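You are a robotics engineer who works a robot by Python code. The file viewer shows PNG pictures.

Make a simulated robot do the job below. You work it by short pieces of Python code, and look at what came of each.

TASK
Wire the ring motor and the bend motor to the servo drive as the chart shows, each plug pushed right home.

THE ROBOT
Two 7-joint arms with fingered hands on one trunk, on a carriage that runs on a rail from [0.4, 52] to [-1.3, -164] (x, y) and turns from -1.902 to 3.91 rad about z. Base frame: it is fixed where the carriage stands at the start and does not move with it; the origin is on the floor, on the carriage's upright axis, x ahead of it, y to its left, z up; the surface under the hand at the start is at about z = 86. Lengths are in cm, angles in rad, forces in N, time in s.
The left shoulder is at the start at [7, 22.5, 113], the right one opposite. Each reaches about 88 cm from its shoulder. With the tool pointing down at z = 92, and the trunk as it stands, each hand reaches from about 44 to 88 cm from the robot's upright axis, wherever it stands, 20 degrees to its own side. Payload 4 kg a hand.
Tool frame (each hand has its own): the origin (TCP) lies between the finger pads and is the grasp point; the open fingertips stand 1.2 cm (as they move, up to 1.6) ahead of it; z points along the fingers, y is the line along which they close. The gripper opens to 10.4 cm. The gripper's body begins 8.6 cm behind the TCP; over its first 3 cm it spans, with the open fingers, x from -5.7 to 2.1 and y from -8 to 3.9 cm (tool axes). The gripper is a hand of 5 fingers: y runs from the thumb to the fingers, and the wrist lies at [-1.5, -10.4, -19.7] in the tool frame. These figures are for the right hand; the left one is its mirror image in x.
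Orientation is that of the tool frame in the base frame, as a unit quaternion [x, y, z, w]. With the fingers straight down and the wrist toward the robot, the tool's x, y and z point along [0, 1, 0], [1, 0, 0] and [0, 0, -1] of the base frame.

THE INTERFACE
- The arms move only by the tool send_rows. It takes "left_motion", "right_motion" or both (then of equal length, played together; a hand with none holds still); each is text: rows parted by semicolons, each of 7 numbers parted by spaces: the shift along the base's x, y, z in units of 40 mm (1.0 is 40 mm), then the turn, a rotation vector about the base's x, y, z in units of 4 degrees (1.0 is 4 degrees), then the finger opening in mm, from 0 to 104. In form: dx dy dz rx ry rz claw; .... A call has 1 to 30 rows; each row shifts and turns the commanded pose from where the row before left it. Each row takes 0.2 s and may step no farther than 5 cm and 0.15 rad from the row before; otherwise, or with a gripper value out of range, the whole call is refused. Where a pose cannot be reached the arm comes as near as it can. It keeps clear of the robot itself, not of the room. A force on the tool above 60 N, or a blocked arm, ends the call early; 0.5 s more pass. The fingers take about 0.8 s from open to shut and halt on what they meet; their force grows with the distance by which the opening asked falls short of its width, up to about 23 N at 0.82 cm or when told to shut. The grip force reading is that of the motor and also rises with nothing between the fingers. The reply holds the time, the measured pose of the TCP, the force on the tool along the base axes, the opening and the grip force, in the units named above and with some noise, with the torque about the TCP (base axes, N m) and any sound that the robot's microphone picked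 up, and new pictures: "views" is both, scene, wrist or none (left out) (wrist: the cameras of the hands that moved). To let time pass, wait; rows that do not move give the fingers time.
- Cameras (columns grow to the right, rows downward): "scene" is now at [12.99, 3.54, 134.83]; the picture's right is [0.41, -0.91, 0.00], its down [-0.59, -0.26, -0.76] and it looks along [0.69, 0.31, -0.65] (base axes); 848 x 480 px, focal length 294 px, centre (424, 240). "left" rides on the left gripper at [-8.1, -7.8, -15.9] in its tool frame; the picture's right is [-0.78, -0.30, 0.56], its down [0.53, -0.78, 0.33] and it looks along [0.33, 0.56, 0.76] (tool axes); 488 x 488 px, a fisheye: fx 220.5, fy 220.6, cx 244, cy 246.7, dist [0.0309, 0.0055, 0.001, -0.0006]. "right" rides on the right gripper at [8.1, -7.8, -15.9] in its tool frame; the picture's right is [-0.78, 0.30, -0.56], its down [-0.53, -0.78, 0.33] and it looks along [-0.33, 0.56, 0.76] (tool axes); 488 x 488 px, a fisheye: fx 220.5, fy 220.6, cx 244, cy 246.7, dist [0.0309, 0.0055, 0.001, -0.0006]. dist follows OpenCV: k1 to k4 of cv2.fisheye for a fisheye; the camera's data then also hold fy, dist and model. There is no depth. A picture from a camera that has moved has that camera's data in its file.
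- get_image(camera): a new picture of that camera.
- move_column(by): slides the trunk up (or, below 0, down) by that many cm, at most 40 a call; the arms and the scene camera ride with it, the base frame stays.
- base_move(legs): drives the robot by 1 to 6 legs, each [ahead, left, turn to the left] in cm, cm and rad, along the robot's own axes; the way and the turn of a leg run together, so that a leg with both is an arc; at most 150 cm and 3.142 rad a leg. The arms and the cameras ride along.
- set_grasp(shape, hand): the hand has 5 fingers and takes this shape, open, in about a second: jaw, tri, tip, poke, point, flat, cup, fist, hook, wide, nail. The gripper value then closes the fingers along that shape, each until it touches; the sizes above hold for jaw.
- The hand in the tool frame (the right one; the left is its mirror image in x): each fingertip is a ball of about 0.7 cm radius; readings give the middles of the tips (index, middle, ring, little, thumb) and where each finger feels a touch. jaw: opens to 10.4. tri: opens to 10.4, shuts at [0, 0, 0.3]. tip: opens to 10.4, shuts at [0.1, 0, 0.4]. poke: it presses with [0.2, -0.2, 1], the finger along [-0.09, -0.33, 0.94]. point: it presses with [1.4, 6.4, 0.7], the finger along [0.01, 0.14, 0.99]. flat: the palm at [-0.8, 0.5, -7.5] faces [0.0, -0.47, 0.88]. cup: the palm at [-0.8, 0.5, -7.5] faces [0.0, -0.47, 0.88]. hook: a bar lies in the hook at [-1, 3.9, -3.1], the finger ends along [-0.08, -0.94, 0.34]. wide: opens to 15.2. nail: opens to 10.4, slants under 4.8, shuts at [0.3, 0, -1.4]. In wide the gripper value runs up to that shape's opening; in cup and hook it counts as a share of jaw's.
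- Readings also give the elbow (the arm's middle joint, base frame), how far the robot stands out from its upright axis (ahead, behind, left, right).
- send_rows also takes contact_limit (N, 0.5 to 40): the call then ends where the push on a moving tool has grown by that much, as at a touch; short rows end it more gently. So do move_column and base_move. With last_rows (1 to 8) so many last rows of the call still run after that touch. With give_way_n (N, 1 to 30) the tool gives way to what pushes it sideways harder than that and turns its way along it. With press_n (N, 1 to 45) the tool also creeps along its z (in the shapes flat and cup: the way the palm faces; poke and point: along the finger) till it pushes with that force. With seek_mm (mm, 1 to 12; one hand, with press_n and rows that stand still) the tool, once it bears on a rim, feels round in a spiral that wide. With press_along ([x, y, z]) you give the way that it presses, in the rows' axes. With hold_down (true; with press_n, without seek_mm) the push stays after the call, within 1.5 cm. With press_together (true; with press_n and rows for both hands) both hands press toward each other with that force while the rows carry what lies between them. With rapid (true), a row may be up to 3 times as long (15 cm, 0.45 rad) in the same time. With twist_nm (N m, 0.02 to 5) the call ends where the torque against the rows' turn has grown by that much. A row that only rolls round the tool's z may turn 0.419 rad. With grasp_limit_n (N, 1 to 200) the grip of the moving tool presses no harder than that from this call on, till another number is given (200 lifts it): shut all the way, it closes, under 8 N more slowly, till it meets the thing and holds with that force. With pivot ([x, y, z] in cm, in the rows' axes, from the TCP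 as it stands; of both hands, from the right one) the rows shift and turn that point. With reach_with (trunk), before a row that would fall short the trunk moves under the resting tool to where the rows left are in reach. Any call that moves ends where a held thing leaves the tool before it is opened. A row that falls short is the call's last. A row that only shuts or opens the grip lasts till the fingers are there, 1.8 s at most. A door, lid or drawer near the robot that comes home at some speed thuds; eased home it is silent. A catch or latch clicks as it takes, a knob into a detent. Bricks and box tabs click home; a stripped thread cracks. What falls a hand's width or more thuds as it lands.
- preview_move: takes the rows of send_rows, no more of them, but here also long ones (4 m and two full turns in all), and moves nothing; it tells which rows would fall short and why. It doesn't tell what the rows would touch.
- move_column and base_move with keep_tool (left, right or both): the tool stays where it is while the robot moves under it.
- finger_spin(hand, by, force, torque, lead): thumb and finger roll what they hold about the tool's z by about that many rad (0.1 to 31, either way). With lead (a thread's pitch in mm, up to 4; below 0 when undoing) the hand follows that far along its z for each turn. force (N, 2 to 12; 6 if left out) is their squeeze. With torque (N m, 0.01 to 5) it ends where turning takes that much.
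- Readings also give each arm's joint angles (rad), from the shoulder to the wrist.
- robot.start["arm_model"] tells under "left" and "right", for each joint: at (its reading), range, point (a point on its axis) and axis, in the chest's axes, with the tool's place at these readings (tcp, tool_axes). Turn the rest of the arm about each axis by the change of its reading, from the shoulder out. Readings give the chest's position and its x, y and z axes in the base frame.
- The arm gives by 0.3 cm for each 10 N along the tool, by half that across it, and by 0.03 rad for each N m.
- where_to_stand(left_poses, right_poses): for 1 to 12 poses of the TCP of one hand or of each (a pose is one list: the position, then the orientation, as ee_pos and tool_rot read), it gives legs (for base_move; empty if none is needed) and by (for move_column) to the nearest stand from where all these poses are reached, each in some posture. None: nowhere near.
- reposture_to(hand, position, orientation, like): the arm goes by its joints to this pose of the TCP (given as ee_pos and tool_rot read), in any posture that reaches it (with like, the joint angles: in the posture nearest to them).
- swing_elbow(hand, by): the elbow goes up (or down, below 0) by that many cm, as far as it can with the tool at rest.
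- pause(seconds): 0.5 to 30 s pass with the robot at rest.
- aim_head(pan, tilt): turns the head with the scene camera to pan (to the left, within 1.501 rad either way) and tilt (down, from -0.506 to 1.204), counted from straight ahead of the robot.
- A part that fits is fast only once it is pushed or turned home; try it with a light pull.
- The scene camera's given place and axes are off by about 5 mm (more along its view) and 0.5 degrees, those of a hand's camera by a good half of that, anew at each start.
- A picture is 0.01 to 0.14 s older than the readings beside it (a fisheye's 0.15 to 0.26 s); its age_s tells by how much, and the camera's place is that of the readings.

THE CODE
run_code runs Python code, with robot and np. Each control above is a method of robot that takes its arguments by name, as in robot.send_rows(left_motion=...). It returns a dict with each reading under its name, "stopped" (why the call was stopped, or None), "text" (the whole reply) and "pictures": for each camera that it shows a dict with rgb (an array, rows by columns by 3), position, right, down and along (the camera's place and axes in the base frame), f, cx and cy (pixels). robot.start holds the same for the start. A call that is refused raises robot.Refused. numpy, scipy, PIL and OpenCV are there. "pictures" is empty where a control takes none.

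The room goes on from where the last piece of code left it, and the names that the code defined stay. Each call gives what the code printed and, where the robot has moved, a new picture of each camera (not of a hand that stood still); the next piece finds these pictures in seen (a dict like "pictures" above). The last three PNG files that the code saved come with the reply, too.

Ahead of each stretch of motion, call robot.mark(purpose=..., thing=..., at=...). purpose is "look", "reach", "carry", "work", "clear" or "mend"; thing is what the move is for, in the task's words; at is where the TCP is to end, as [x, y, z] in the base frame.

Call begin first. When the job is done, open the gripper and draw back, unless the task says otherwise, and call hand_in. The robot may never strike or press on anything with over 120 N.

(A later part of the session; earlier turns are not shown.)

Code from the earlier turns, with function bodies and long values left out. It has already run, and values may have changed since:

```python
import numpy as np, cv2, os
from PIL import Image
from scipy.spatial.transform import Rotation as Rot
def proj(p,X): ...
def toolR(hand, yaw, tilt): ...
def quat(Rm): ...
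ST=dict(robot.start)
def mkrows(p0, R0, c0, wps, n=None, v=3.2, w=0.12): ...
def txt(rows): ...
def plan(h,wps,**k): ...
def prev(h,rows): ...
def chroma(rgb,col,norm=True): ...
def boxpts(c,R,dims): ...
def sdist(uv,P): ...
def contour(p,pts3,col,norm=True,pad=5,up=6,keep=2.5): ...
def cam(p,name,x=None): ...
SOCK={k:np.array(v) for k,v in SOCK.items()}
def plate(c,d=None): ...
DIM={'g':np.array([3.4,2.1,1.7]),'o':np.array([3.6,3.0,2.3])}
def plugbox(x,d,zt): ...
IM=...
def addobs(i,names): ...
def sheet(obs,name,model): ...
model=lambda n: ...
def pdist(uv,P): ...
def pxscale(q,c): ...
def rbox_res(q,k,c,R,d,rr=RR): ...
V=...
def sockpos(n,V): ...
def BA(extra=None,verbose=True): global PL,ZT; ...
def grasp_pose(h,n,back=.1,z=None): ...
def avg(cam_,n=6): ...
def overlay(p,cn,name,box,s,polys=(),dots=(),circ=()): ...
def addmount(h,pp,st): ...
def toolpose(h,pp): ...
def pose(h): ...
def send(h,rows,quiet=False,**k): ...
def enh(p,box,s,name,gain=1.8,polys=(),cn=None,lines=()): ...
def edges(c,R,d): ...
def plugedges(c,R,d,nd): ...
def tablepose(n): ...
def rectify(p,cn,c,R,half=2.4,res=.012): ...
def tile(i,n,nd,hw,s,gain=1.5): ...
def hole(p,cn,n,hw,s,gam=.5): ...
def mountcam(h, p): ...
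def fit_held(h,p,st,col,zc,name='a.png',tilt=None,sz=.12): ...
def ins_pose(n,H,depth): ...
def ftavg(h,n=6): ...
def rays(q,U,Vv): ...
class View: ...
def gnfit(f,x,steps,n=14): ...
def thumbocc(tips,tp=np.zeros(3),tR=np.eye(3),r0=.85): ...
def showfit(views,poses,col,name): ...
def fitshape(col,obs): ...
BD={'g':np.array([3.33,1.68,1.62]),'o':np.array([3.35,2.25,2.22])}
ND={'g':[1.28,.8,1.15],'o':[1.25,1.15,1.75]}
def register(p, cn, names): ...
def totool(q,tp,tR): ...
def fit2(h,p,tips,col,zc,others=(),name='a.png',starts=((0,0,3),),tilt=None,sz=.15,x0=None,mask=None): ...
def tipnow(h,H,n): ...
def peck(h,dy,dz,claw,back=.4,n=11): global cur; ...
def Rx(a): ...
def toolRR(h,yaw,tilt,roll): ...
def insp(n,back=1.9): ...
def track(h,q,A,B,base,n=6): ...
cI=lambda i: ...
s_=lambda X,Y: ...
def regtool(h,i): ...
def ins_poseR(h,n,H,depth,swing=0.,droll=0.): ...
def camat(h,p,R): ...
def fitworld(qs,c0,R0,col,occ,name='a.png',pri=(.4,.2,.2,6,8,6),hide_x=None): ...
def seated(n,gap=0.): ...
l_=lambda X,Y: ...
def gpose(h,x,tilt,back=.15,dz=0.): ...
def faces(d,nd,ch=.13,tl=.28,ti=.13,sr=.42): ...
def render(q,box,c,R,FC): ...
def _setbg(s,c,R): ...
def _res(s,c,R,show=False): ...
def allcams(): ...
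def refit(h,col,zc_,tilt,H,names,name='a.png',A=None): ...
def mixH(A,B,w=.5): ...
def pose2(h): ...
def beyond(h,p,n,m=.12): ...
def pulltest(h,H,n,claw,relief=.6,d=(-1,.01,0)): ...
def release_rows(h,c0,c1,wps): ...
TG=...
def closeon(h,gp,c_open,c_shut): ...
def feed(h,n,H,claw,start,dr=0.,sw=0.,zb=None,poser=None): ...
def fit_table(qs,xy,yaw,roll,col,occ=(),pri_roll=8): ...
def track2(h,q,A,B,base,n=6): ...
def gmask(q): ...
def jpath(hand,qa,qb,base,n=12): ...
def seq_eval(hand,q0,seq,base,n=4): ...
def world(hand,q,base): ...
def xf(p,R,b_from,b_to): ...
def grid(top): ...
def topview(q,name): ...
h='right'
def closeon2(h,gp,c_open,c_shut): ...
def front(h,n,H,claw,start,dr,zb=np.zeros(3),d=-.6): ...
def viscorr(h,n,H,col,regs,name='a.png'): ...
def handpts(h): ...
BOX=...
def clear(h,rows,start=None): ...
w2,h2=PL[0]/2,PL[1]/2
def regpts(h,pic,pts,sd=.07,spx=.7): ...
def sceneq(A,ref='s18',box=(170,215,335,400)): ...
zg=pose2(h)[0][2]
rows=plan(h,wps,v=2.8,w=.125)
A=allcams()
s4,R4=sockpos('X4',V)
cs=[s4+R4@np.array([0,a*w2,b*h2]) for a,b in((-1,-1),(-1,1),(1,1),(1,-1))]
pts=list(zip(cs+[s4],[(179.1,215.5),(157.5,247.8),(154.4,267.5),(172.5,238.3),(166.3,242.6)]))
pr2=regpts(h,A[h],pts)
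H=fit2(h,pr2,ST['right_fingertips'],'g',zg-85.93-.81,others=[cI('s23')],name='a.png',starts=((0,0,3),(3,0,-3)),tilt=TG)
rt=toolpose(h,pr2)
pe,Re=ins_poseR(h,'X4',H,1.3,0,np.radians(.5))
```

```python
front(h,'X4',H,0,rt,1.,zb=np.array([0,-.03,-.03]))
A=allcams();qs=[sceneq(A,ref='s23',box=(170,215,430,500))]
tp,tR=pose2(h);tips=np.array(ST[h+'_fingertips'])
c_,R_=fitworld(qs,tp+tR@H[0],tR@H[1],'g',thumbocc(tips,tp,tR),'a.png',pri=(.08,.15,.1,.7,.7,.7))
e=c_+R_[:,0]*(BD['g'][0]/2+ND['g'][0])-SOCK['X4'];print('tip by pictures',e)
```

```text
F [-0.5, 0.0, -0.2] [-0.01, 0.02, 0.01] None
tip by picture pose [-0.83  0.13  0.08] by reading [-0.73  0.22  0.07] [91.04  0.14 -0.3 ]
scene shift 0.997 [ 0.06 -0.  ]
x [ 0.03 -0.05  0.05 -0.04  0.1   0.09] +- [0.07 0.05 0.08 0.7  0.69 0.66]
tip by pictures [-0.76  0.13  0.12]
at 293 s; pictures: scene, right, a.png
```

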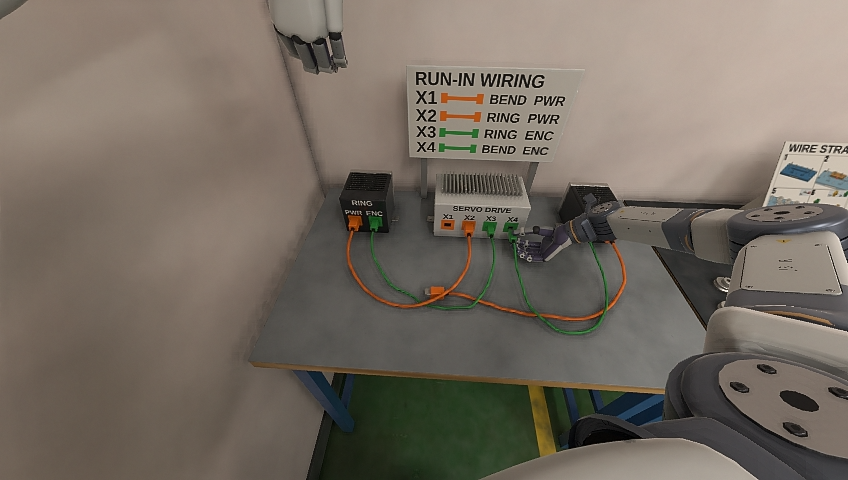

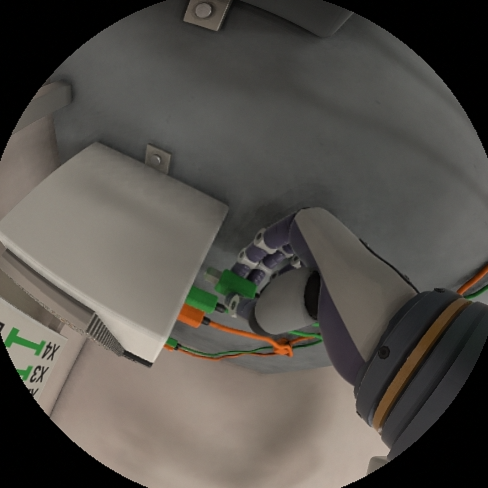

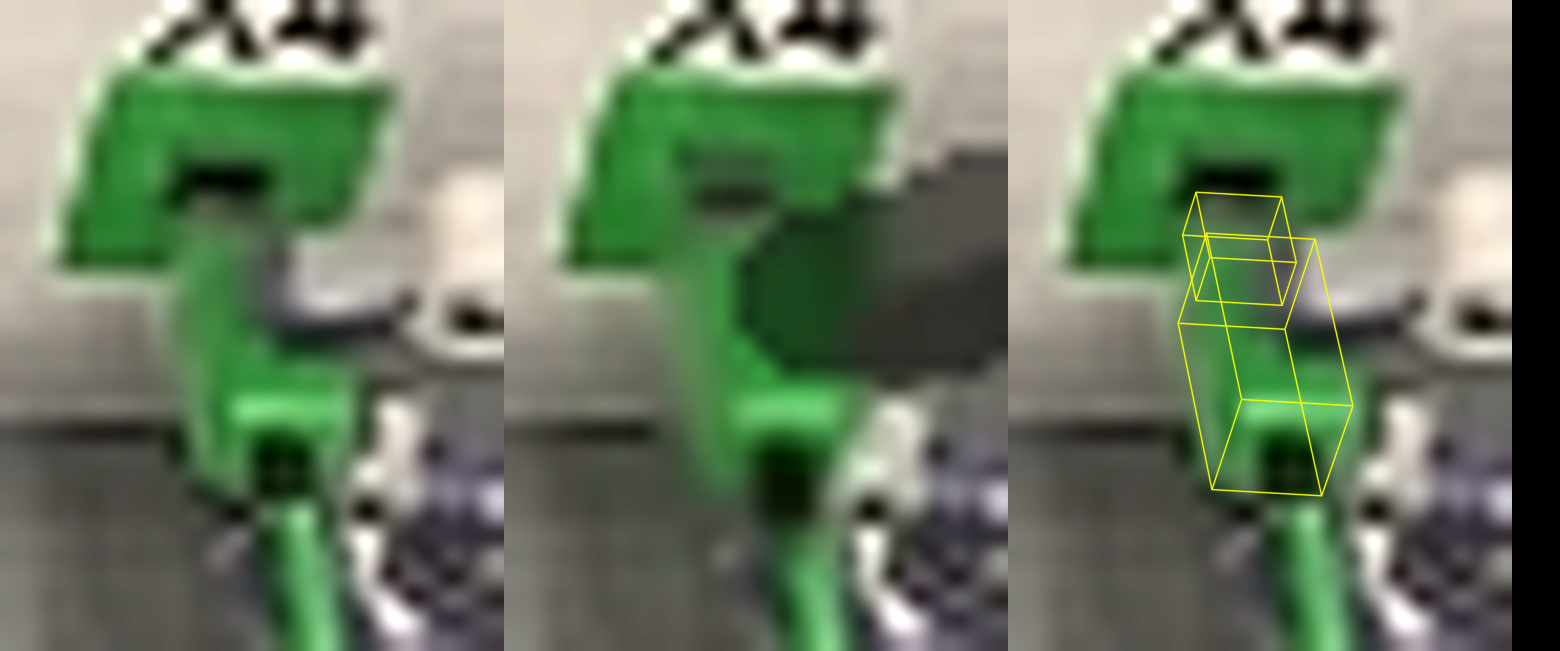

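```python
robot.mark(purpose='work',thing='green plug into X4',at=pe.tolist())
r=send(h,[[.16/4,-.13/8,0,0,0,0,0]]*2+[[.15/4,-.0015/4,0,0,0,0,0]]*5,contact_limit=5);t_=tipnow(h,H,'X4');print(t_)
if t_[0][0]>.1 or not r['stopped']:
    r=send(h,[[0,0,0,0,0,0,0]]*5,press_n=12,press_along=[1,-.01,0]);print(tipnow(h,H,'X4'))
```

```text
t 295.1 stopped: stopped in row 7 (right hand): the force on the tool changed by as much as was asked; the commanded pose now lies on the row's line, as far along as the tool got | base [0.33, 48.2, 0.47] chest [0.4, 48.27, 128.32]
right pos [72.87, 28.48, 91.22] rot [0.736, -0.079, 0.087, -0.666] F [-3.4, -0.6, 0.0] T [0.0, -0.01, 0.0] w 1.23 g 22.8
   q [1.075, 1.25, -1.758, 1.019, -0.255, 0.86, -1.881] elb [41.07, 8.53, 122.06] tips [[0.66, 1.57, 0.36], [-0.99, 1.45, 0.32], [-2.7, 0.98, -0.02], [-4.36, 1.06, -1.23], [0.16, -1.2, 0.15]]
   extra {'right_touch': [[0.76, 1.14, 0.34], [-1.03, 1.07, 0.4], [-2.52, 0.56, 0.09], None, [0.18, -0.68, 0.31]], "right joints allow a turn about the tool's z of": [0.524, -0.698], 'stopped in row 7 (right hand)': "the force on the tool changed by as much as was asked; the commanded pose now lies on the row's line, as far along as the tool got"}
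   fine [72.93 28.52 91.22]
(array([-0.16, -0.12,  0.05]), array([90.92,  0.03, -0.3 ]))
at 295 s; pictures: scene, right
```

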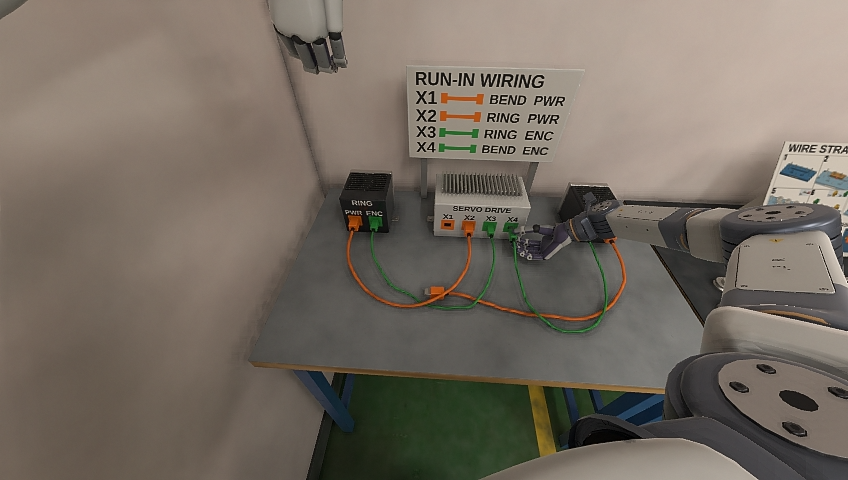

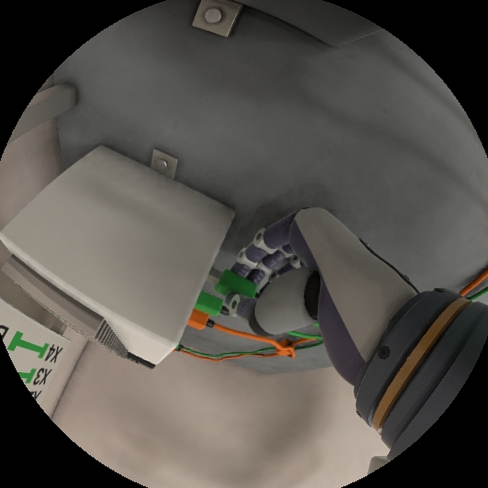

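```python
Ab=A;A=allcams();qs=[sceneq(A,ref='s23',box=(170,215,430,500))]
tp,tR=pose2(h);tips=np.array(ST[h+'_fingertips'])
c_,R_=fitworld(qs,tp+tR@H[0],tR@H[1],'g',thumbocc(tips,tp,tR),'a.png',pri=(.08,.15,.1,.7,.7,.7))
e=c_+R_[:,0]*(BD['g'][0]/2+ND['g'][0])-SOCK['X4'];print('tip by pictures',e)
ims=[np.clip(cv2.resize(a_['rgb'][215:250,497:527].astype(np.float32),None,fx=17,fy=17,interpolation=cv2.INTER_CUBIC)*1.6,0,255).astype(np.uint8) for a_ in (IM['s23'][1],Ab['scene'],A['scene'])]
for im in ims:
    for x in range(0,im.shape[1],85):im[:,x]=(255,255,0)
Image.fromarray(np.hstack(ims)).save('b.png')
H2=fit2(h,A[h],tips,'g',zg-85.93-.81,others=[qs[0]],name='c.png',starts=((3,0,0),),tilt=TG)
```

```text
scene shift 0.999 [-0.01  0.01]
x [ 0.07  0.13  0.11 -0.06  0.11  0.16] +- [0.07 0.05 0.07 0.69 0.66 0.66]
tip by pictures [-0.11 -0.01  0.15]
x [ 0.14 -0.08 -0.1   6.47  2.1  -2.63] +- [0.02 0.02 0.03 1.2  0.82 0.59] cost 116.4 centre [ 0.34 -0.23 -0.78] tip [ 3.28 -0.36 -0.9 ]
at 295 s; pictures: a.png, b.png, c.png
```

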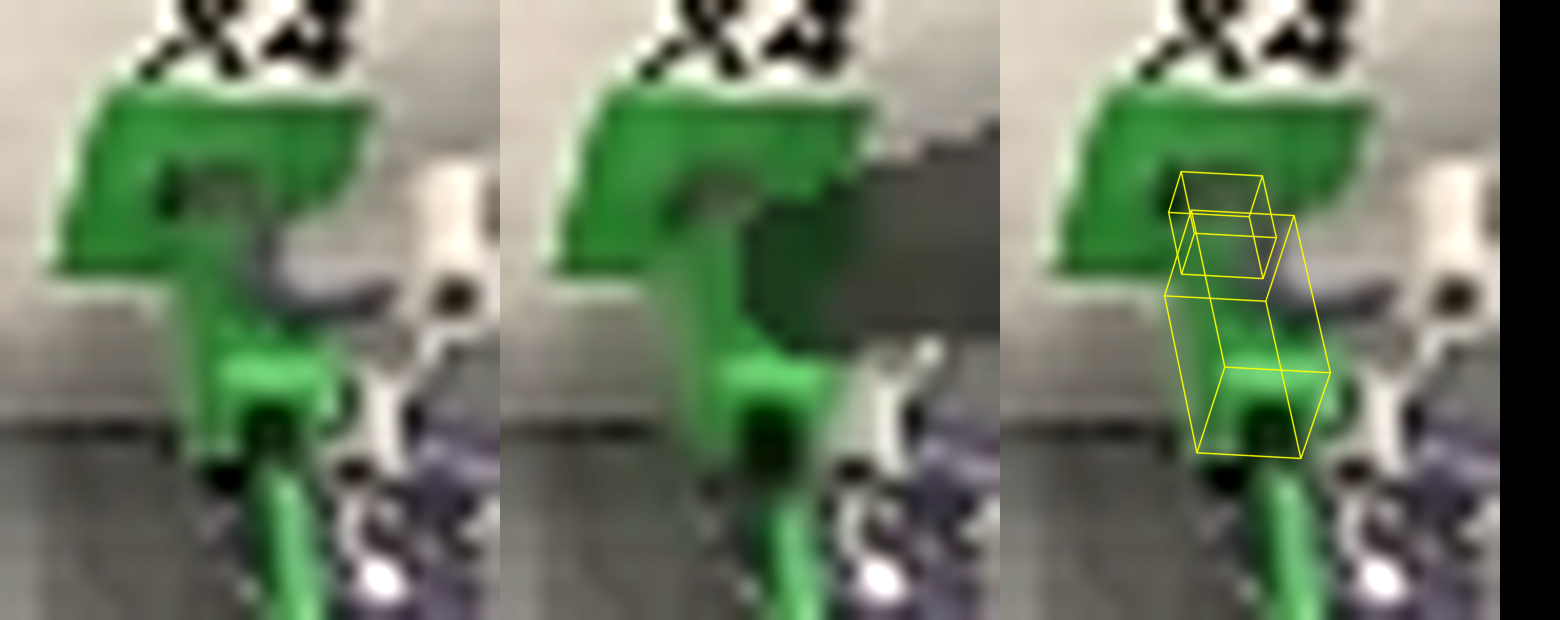

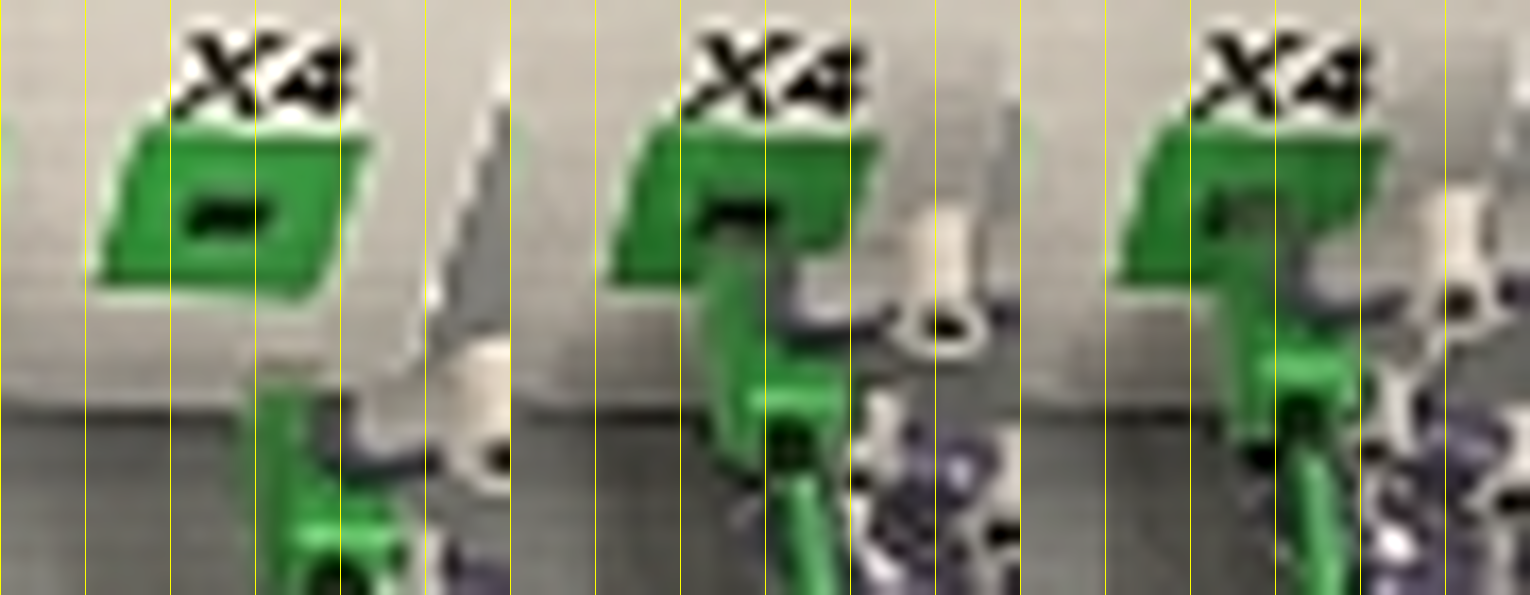

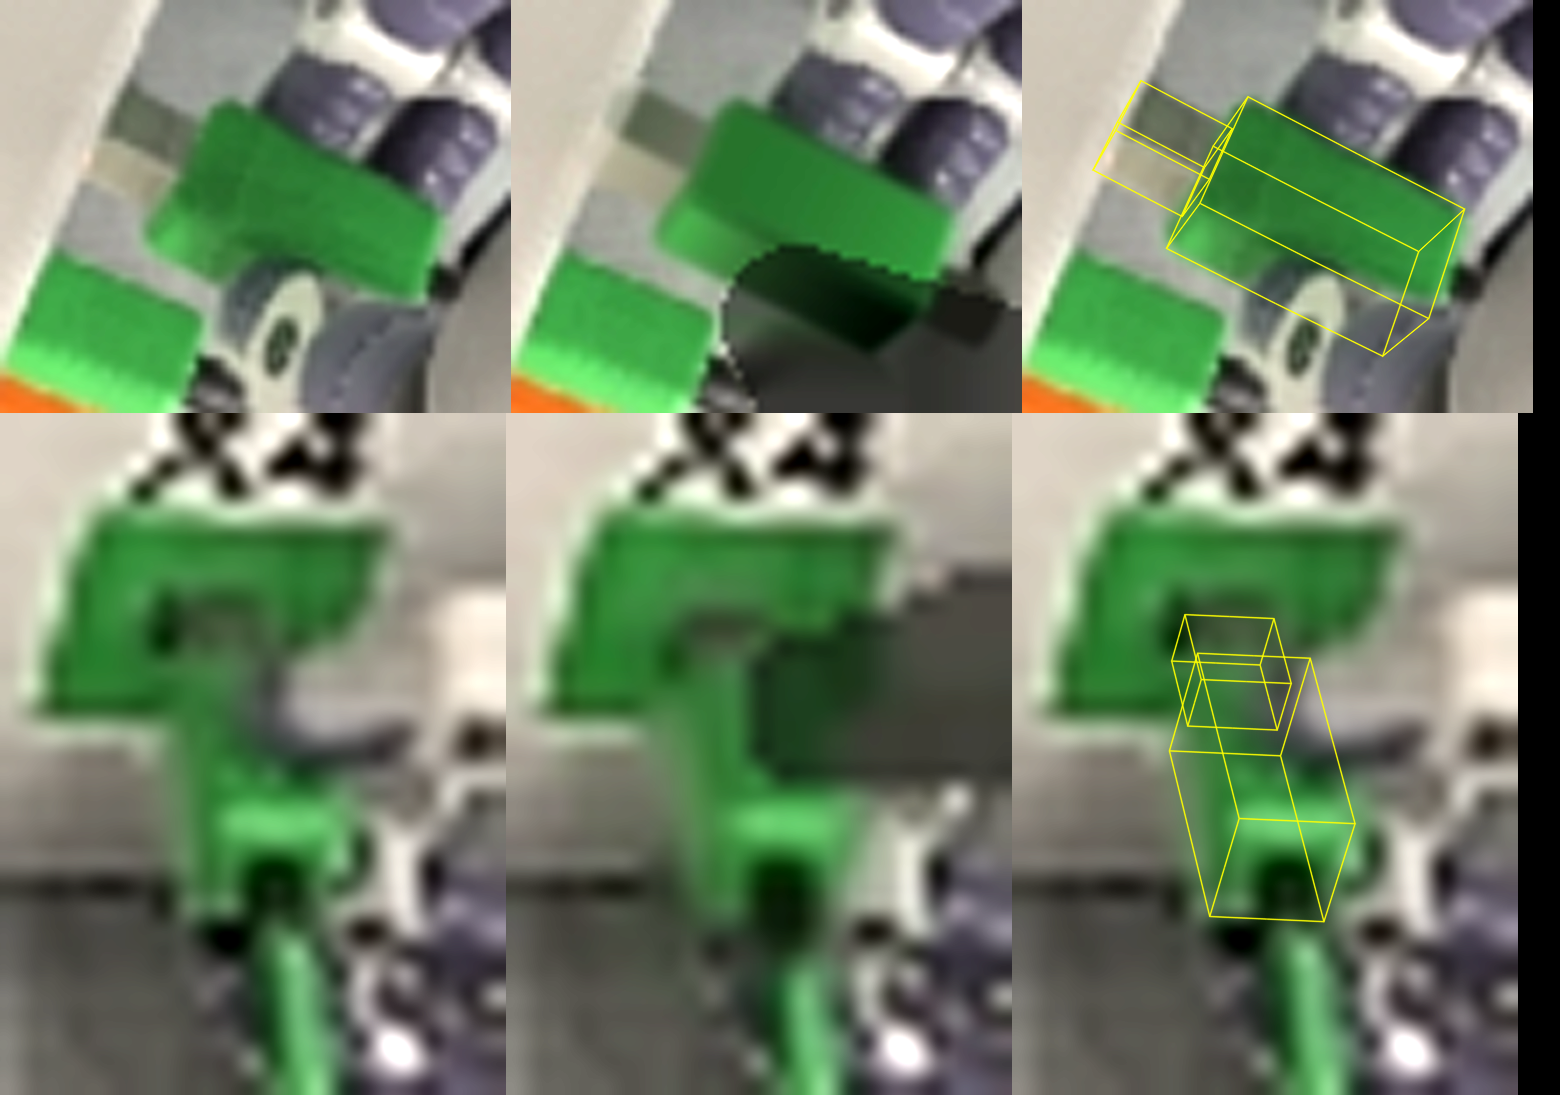

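```python
r=send(h,[[-.13/4,.06/4,0,0,0,0,0],[0,.09/4,-.02/4,0,0,0,0]]+[[.14/4,0,0,0,0,0,0]]*4,contact_limit=5);t_=tipnow(h,H,'X4');print(t_)
if t_[0][0]>0.02 or not r['stopped']:
    r=send(h,[[0,0,0,0,0,0,0]]*5,press_n=12,press_along=[1,0,0]);print(tipnow(h,H,'X4'))
```

```text
t 296.9 stopped: stopped in row 6 (right hand): the force on the tool changed by as much as was asked; the commanded pose now lies on the row's line, as far along as the tool got | base [0.33, 48.2, 0.47] chest [0.42, 48.28, 128.32]
right pos [72.94, 28.74, 91.06] rot [0.737, -0.078, 0.086, -0.666] F [-1.3, 0.6, -0.5] T [0.0, -0.02, 0.02] w 1.0 g 22.9
   q [1.073, 1.248, -1.754, 1.019, -0.258, 0.862, -1.88] elb [41.3, 8.42, 122.01] tips [[0.54, 1.54, 0.44], [-1.2, 1.44, 0.38], [-2.78, 0.71, 0.03], [-4.24, 0.87, -1.23], [0.15, -1.18, 0.31]]
   extra {'right_touch': [[0.57, 1.14, 0.4], [-1.05, 0.87, 0.3], [-2.46, 0.33, 0.08], None, [0.13, -0.81, 0.25]], "right joints allow a turn about the tool's z of": [0.524, -0.698], 'stopped in row 6 (right hand)': "the force on the tool changed by as much as was asked; the commanded pose now lies on the row's line, as far along as the tool got"}
   fine [72.91 28.57 91.13]
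(array([-0.18, -0.07, -0.05]), array([90.98,  0.2 , -0.29]))
at 297 s; pictures: scene
```

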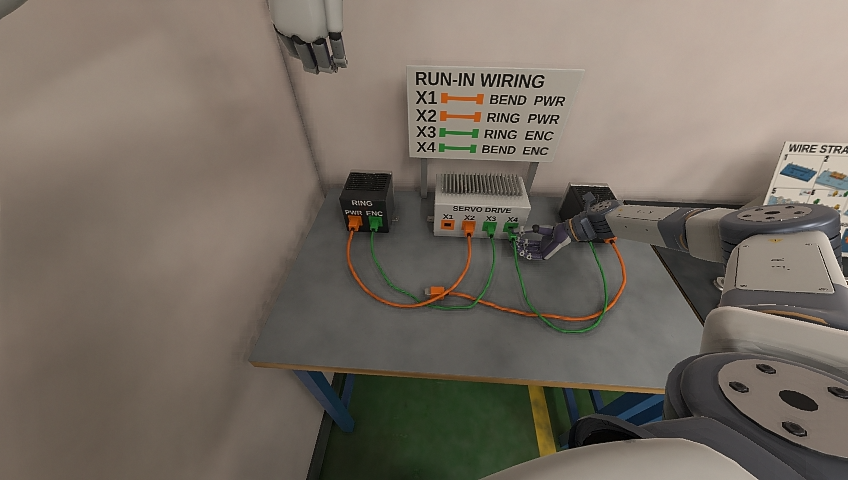

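```python
Ab2=A;A=allcams();qs=[sceneq(A,ref='s23',box=(170,215,430,500))];tips=np.array(ST[h+'_fingertips'])
def x3off(pic):
    c0,R0_=seated('X3');tp,tR=toolpose(h,pic)
    c_,R_=fitworld([cam(pic,h)],c0,R0_,'g',thumbocc(tips,tp,tR),'t.png',pri=(.3,.1,.3,.3,.3,.3));return c_-c0
o1_=x3off(pr2);o2_=x3off(A[h]);print('X3 offsets',o1_,o2_)
pr3=dict(A[h]);pr3['position']=A[h]['position']-(o2_-o1_)*[0,1,1]
H2=fit2(h,pr3,tips,'g',zg-85.93-.81,others=[qs[0]],name='c.png',starts=((3,0,0),),tilt=TG)
t=toolpose(h,pr3);print('tip',t[0]+t[1]@H2[2]-SOCK['X4'],Rot.from_matrix(t[1]@H2[1]).as_euler('xyz',degrees=True))
ims=[np.clip(cv2.resize(a_['rgb'][218:240,501:521].astype(np.float32),None,fx=25,fy=25,interpolation=cv2.INTER_CUBIC)*1.8,0,255).astype(np.uint8) for a_ in (IM['s23'][1],Ab2['scene'],A['scene'])]
for im in ims:
    for x in range(0,im.shape[1],125):im[:,x]=(255,255,0)
    for y in range(0,im.shape[0],125):im[y]=(255,255,0)
Image.fromarray(np.hstack(ims)).save('b.png')
```

```text
scene shift 0.997 [0.08 0.01]
x [-0.09 -0.04 -0.04  0.08 -0.55  0.23] +- [0.01 0.06 0.03 0.29 0.25 0.29]
x [-0.13 -0.03  0.01  0.06 -0.24  0.07] +- [0.02 0.07 0.03 0.29 0.28 0.29]
X3 offsets [-0.09 -0.04 -0.04] [-0.13 -0.03  0.01]
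x [ 0.16 -0.01 -0.1   4.11  1.79 -3.84] +- [0.02 0.02 0.03 1.23 0.94 0.58] cost 107.9 centre [ 0.36 -0.16 -0.77] tip [ 3.29 -0.35 -0.87]
tip [-0.12  0.02 -0.23] [88.41  3.88  0.04]
at 297 s; pictures: t.png, c.png, b.png
```

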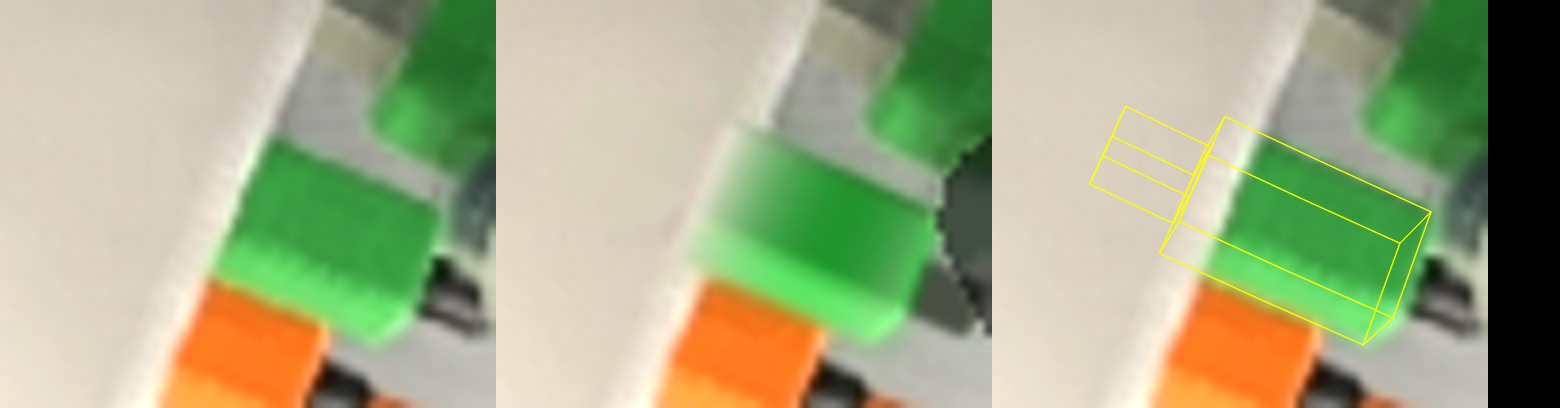

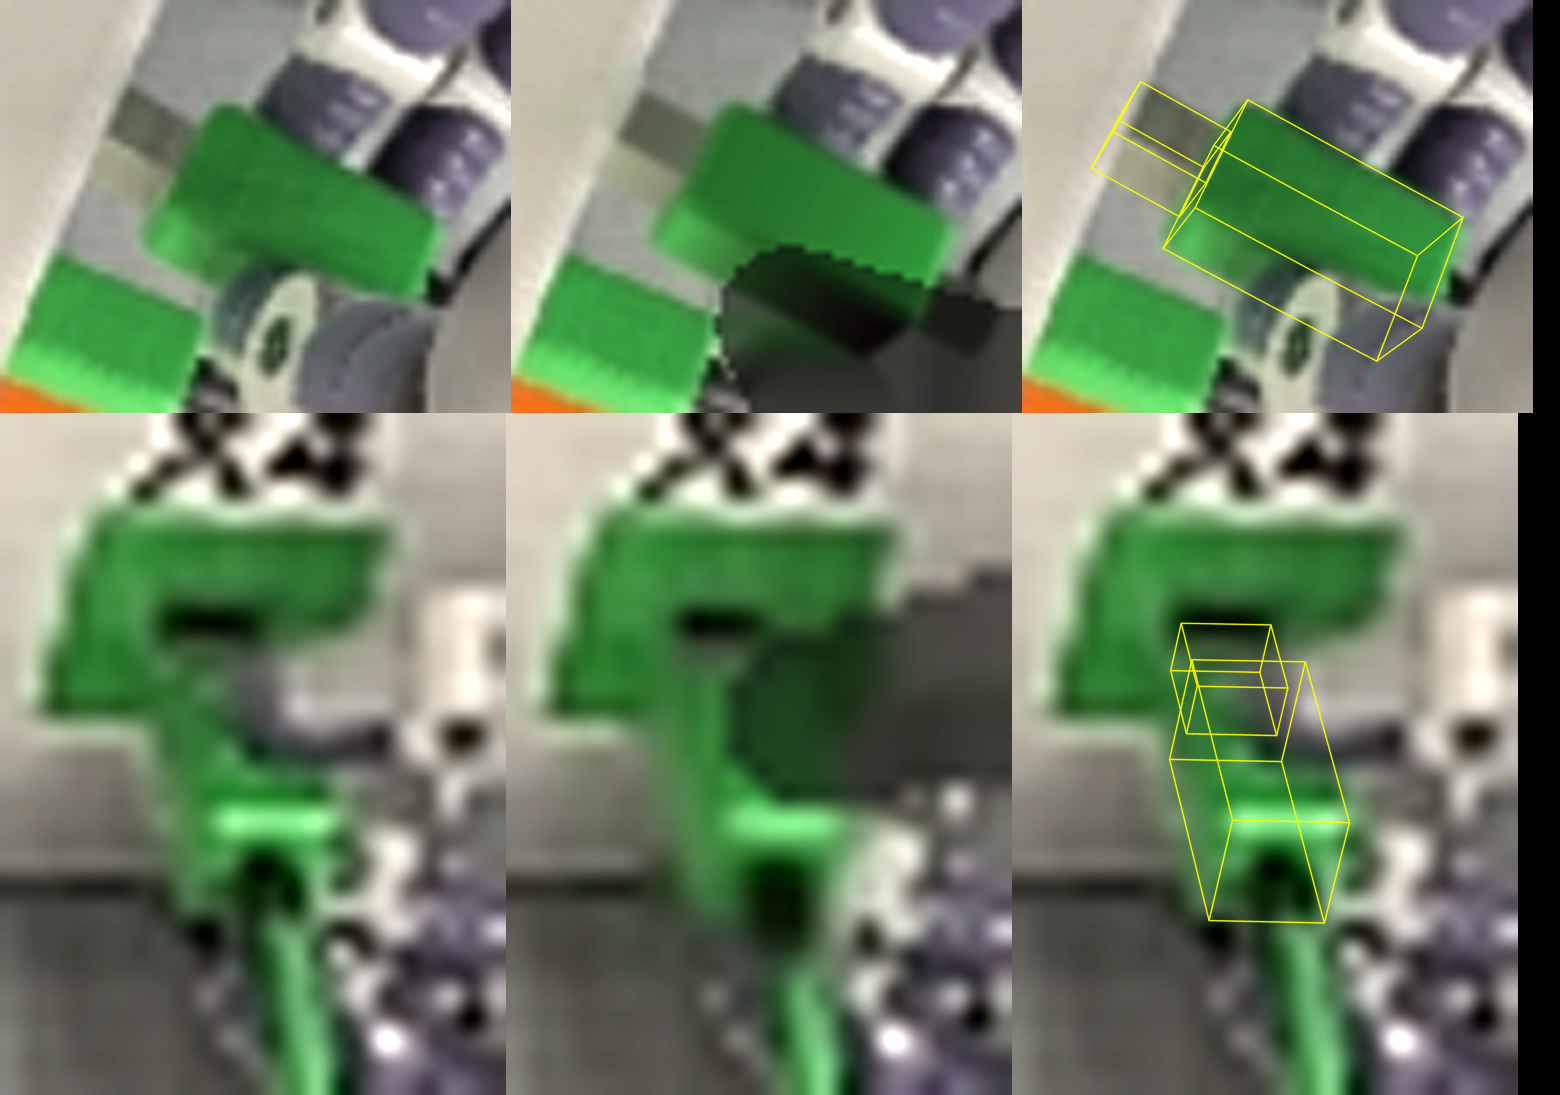

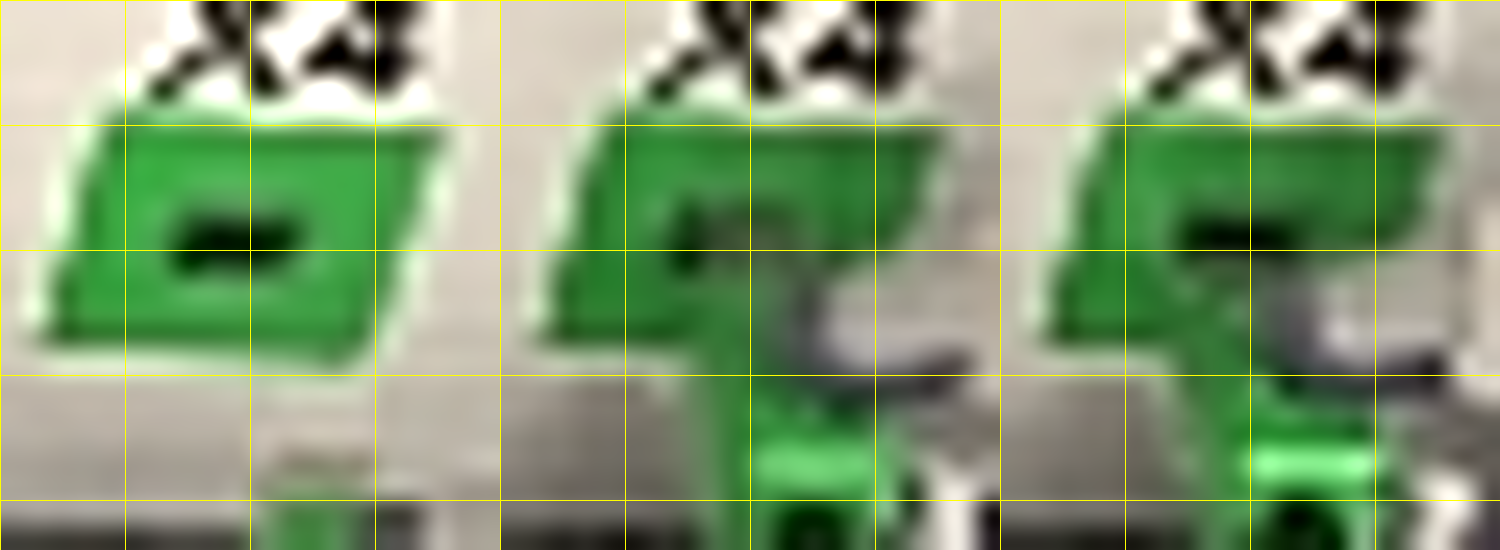

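```python
H=H2
r=send(h,[[-.13/4,0,.05/4,0,-1.5/4,0,0],[0,0,.05/4,0,-1.5/4,0,0],[.06/4,0,0,0,0,0,0]]+[[.14/4,0,0,0,0,0,0]]*4,contact_limit=6);t_=tipnow(h,H,'X4');print(t_)
if t_[0][0]>0.05 or not r['stopped']:
    r=send(h,[[0,0,0,0,0,0,0]]*5,press_n=12,press_along=[1,0,0]);print(tipnow(h,H,'X4'))
```

```text
t 298.9 stopped: None | base [0.33, 48.2, 0.47] chest [0.36, 48.37, 128.46]
right pos [73.35, 28.71, 91.42] rot [0.734, -0.06, 0.105, -0.668] F [-3.3, -1.1, 1.1] T [0.0, -0.02, 0.0] w 0.87 g 23.0
   q [1.051, 1.25, -1.728, 1.021, -0.236, 0.833, -1.939] elb [40.78, 7.96, 121.74] tips [[0.51, 1.52, 0.47], [-1.08, 1.28, 0.39], [-2.74, 0.7, -0.03], [-4.26, 0.78, -1.2], [0.23, -1.28, 0.34]]
   extra {'right_touch': [[0.53, 1.12, 0.39], [-0.95, 0.93, 0.43], [-2.48, 0.34, 0.06], None, [0.08, -0.85, 0.28]], "right joints allow a turn about the tool's z of": [0.524, -0.698]}
   fine [73.27 28.61 91.34]
(array([0.26, 0.08, 0.2 ]), array([88.49,  0.84,  0.25]))
t 300.1 stopped: None | base [0.32, 48.2, 0.47] chest [0.2, 48.29, 128.42]
right pos [73.66, 28.73, 91.4] rot [0.734, -0.059, 0.102, -0.669] F [-8.6, -0.2, 0.4] T [0.01, -0.08, 0.01] w 0.84 g 22.8
   q [1.052, 1.234, -1.726, 0.99, -0.237, 0.853, -1.937] elb [41.13, 8.69, 121.55] tips [[0.42, 1.5, 0.51], [-1.08, 1.28, 0.39], [-2.74, 0.7, -0.03], [-4.26, 0.78, -1.2], [0.13, -1.17, 0.34]]
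   extra {'left_mean force': [0.24, 0.07, -0.06], 'right_mean force': [-6.6, -0.76, 0.49], 'right_touch': [[0.49, 1.08, 0.37], [-1.0, 0.91, 0.41], [-2.47, 0.3, 0.05], None, [0.05, -0.74, 0.31]], "right joints allow a turn about the tool's z of": [0.524, -0.698]}
   fine [73.62 28.54 91.32]
(array([0.6 , 0.02, 0.17]), array([88.47,  0.91,  0.52]))
at 300 s; pictures: scene, right
```

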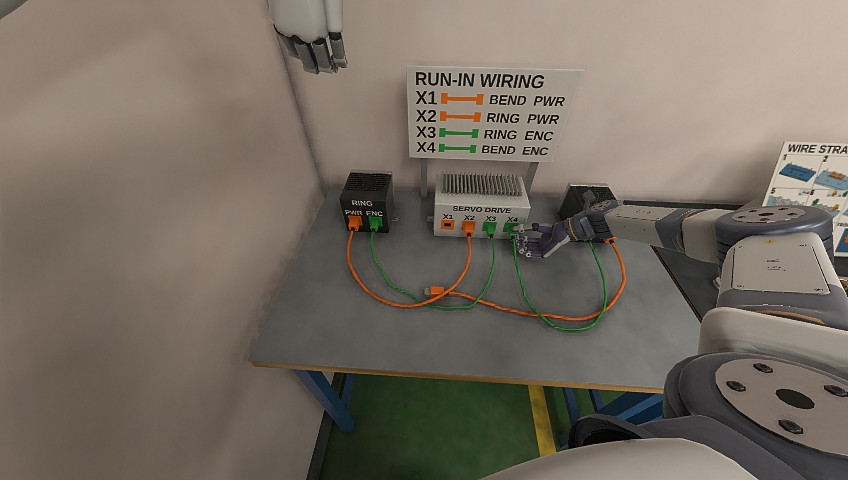

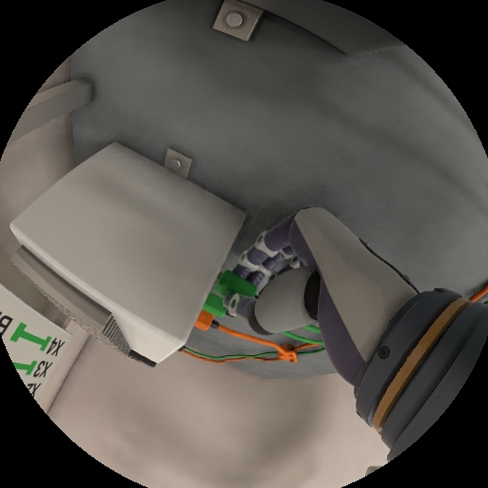

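```python
r=send(h,[[0,0,0,0,0,0,0]]*8,press_n=22,press_along=[1,-.005,0]);t_=tipnow(h,H,'X4');print(t_,r.get('heard'))
if r.get('heard') and 'snap' in r['heard']:
    ok=pulltest(h,H,'X4',0,.65);print('held',ok)
A=allcams();enh(A['scene'],(400,250,490,325),14,'a.png',gain=1.5)
```

```text
t 302.1 stopped: None | base [0.32, 48.2, 0.47] chest [0.09, 48.39, 128.43]
right pos [74.56, 28.6, 91.17] rot [0.735, -0.058, 0.099, -0.668] F [-18.9, -1.2, -1.6] T [-0.01, -0.05, 0.1] w 0.77 g 22.8
   q [1.051, 1.19, -1.721, 0.908, -0.243, 0.901, -1.937] elb [41.84, 9.49, 120.96] tips [[0.33, 1.36, 0.52], [-1.12, 1.39, 0.52], [-2.65, 0.87, 0.04], [-4.26, 0.78, -1.2], [-0.15, -1.33, 0.3]]
   extra {'left_mean force': [0.2, -0.05, -0.17], 'right_mean force': [-14.31, -0.9, -0.42], 'right_touch': [[0.33, 0.96, 0.38], [-0.94, 0.87, 0.5], [-2.72, 0.38, 0.09], None, [-0.2, -0.8, 0.32]], "right joints allow a turn about the tool's z of": [0.349, -0.698], 'heard': 'snap'}
   fine [74.44 28.6  91.34]
(array([1.41, 0.1 , 0.17]), array([88.36,  1.21,  0.89])) snap
pull F [6.2, -1.5, -1.1] tip [1.07 0.04 0.14] None None
held True
at 304 s; pictures: scene, right, a.png
```

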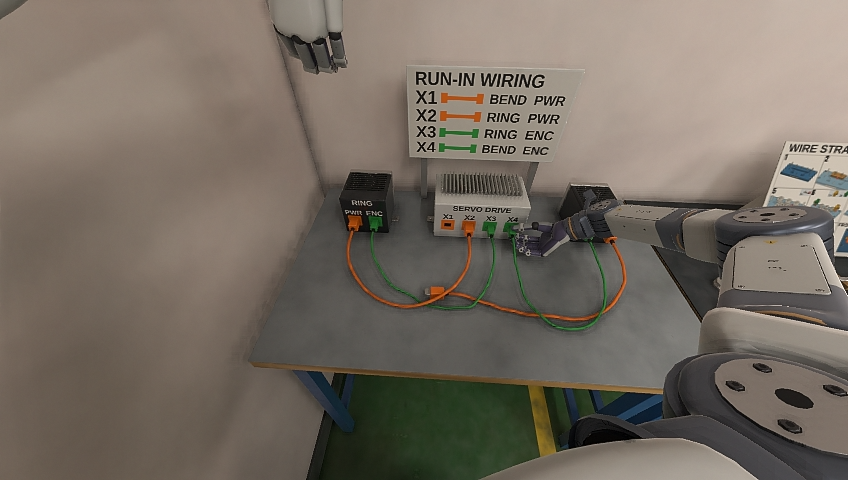

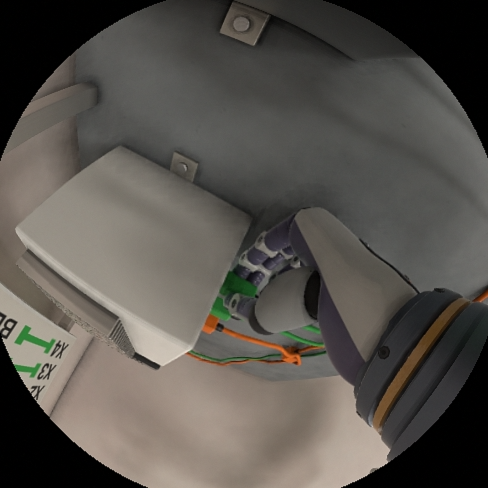

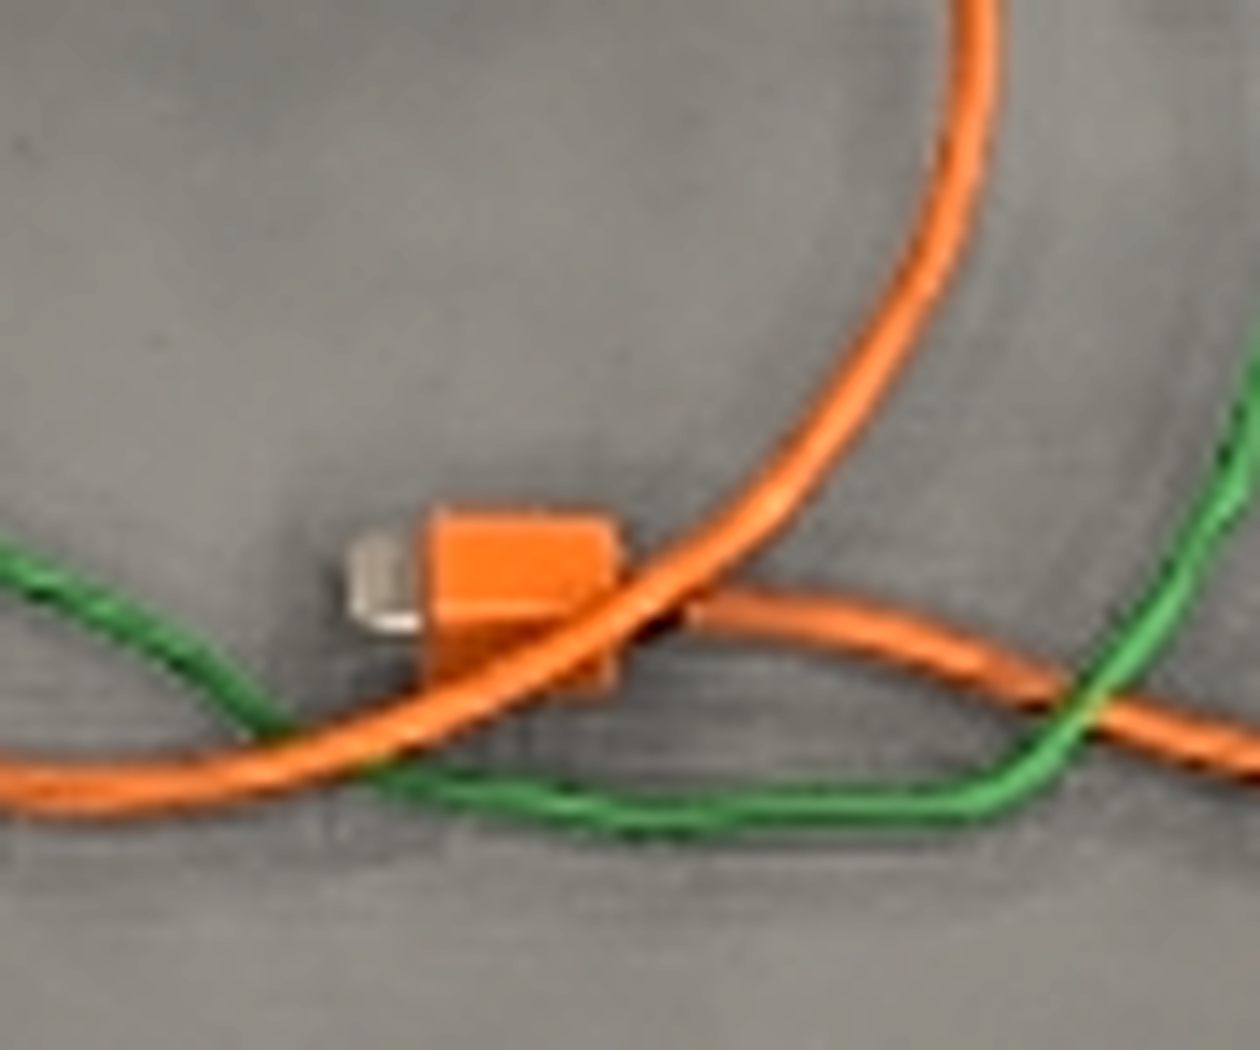

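```python
import inspect
A=allcams()
Image.fromarray(A['scene']['rgb'].astype(np.uint8)).resize((1696,960),Image.LANCZOS).save('s.png')
topview(A['scene'],'t.png')
Image.fromarray(A['right']['rgb'].astype(np.uint8)).resize((976,976),Image.LANCZOS).save('r.png')
print(pose('right'),pose('left'),BOX,BD,SOCK)
```

```text
(array([74.08, 28.6 , 91.26]), array([[ 0.97,  0.06,  0.24],
       [-0.24, -0.1 ,  0.97],
       [ 0.08, -0.99, -0.09]])) (array([ 61.32,  67.9 , 139.85]), array([[-0.07, -0.52,  0.85],
       [-0.97,  0.24,  0.06],
       [-0.23, -0.82, -0.52]])) {'ring': ([76.7, 65.5, 80], [90, 77, 98.3]), 'drive': ([76.4, 25.4, 80], [91, 51.1, 98.3]), 'fins': ([81.9, 27.3, 80], [91, 49.4, 100.3]), 'bend': ([76.2, -0.3, 80], [90, 10.8, 98.3])} {'g': array([3.33, 1.68, 1.62]), 'o': array([3.35, 2.25, 2.22])} {'X1': array([76.47, 47.32, 90.88]), 'X2': array([76.43, 41.31, 90.88]), 'X3': array([76.39, 35.3 , 90.88]), 'X4': array([76.35, 29.29, 90.88]), 'BE': array([76.18,  8.31, 90.87]), 'BP': array([76.13,  2.31, 90.87]), 'RE': array([76.68, 68.36, 90.84]), 'RP': array([76.72, 74.37, 90.84])}
at 304 s; pictures: s.png, t.png, r.png
```

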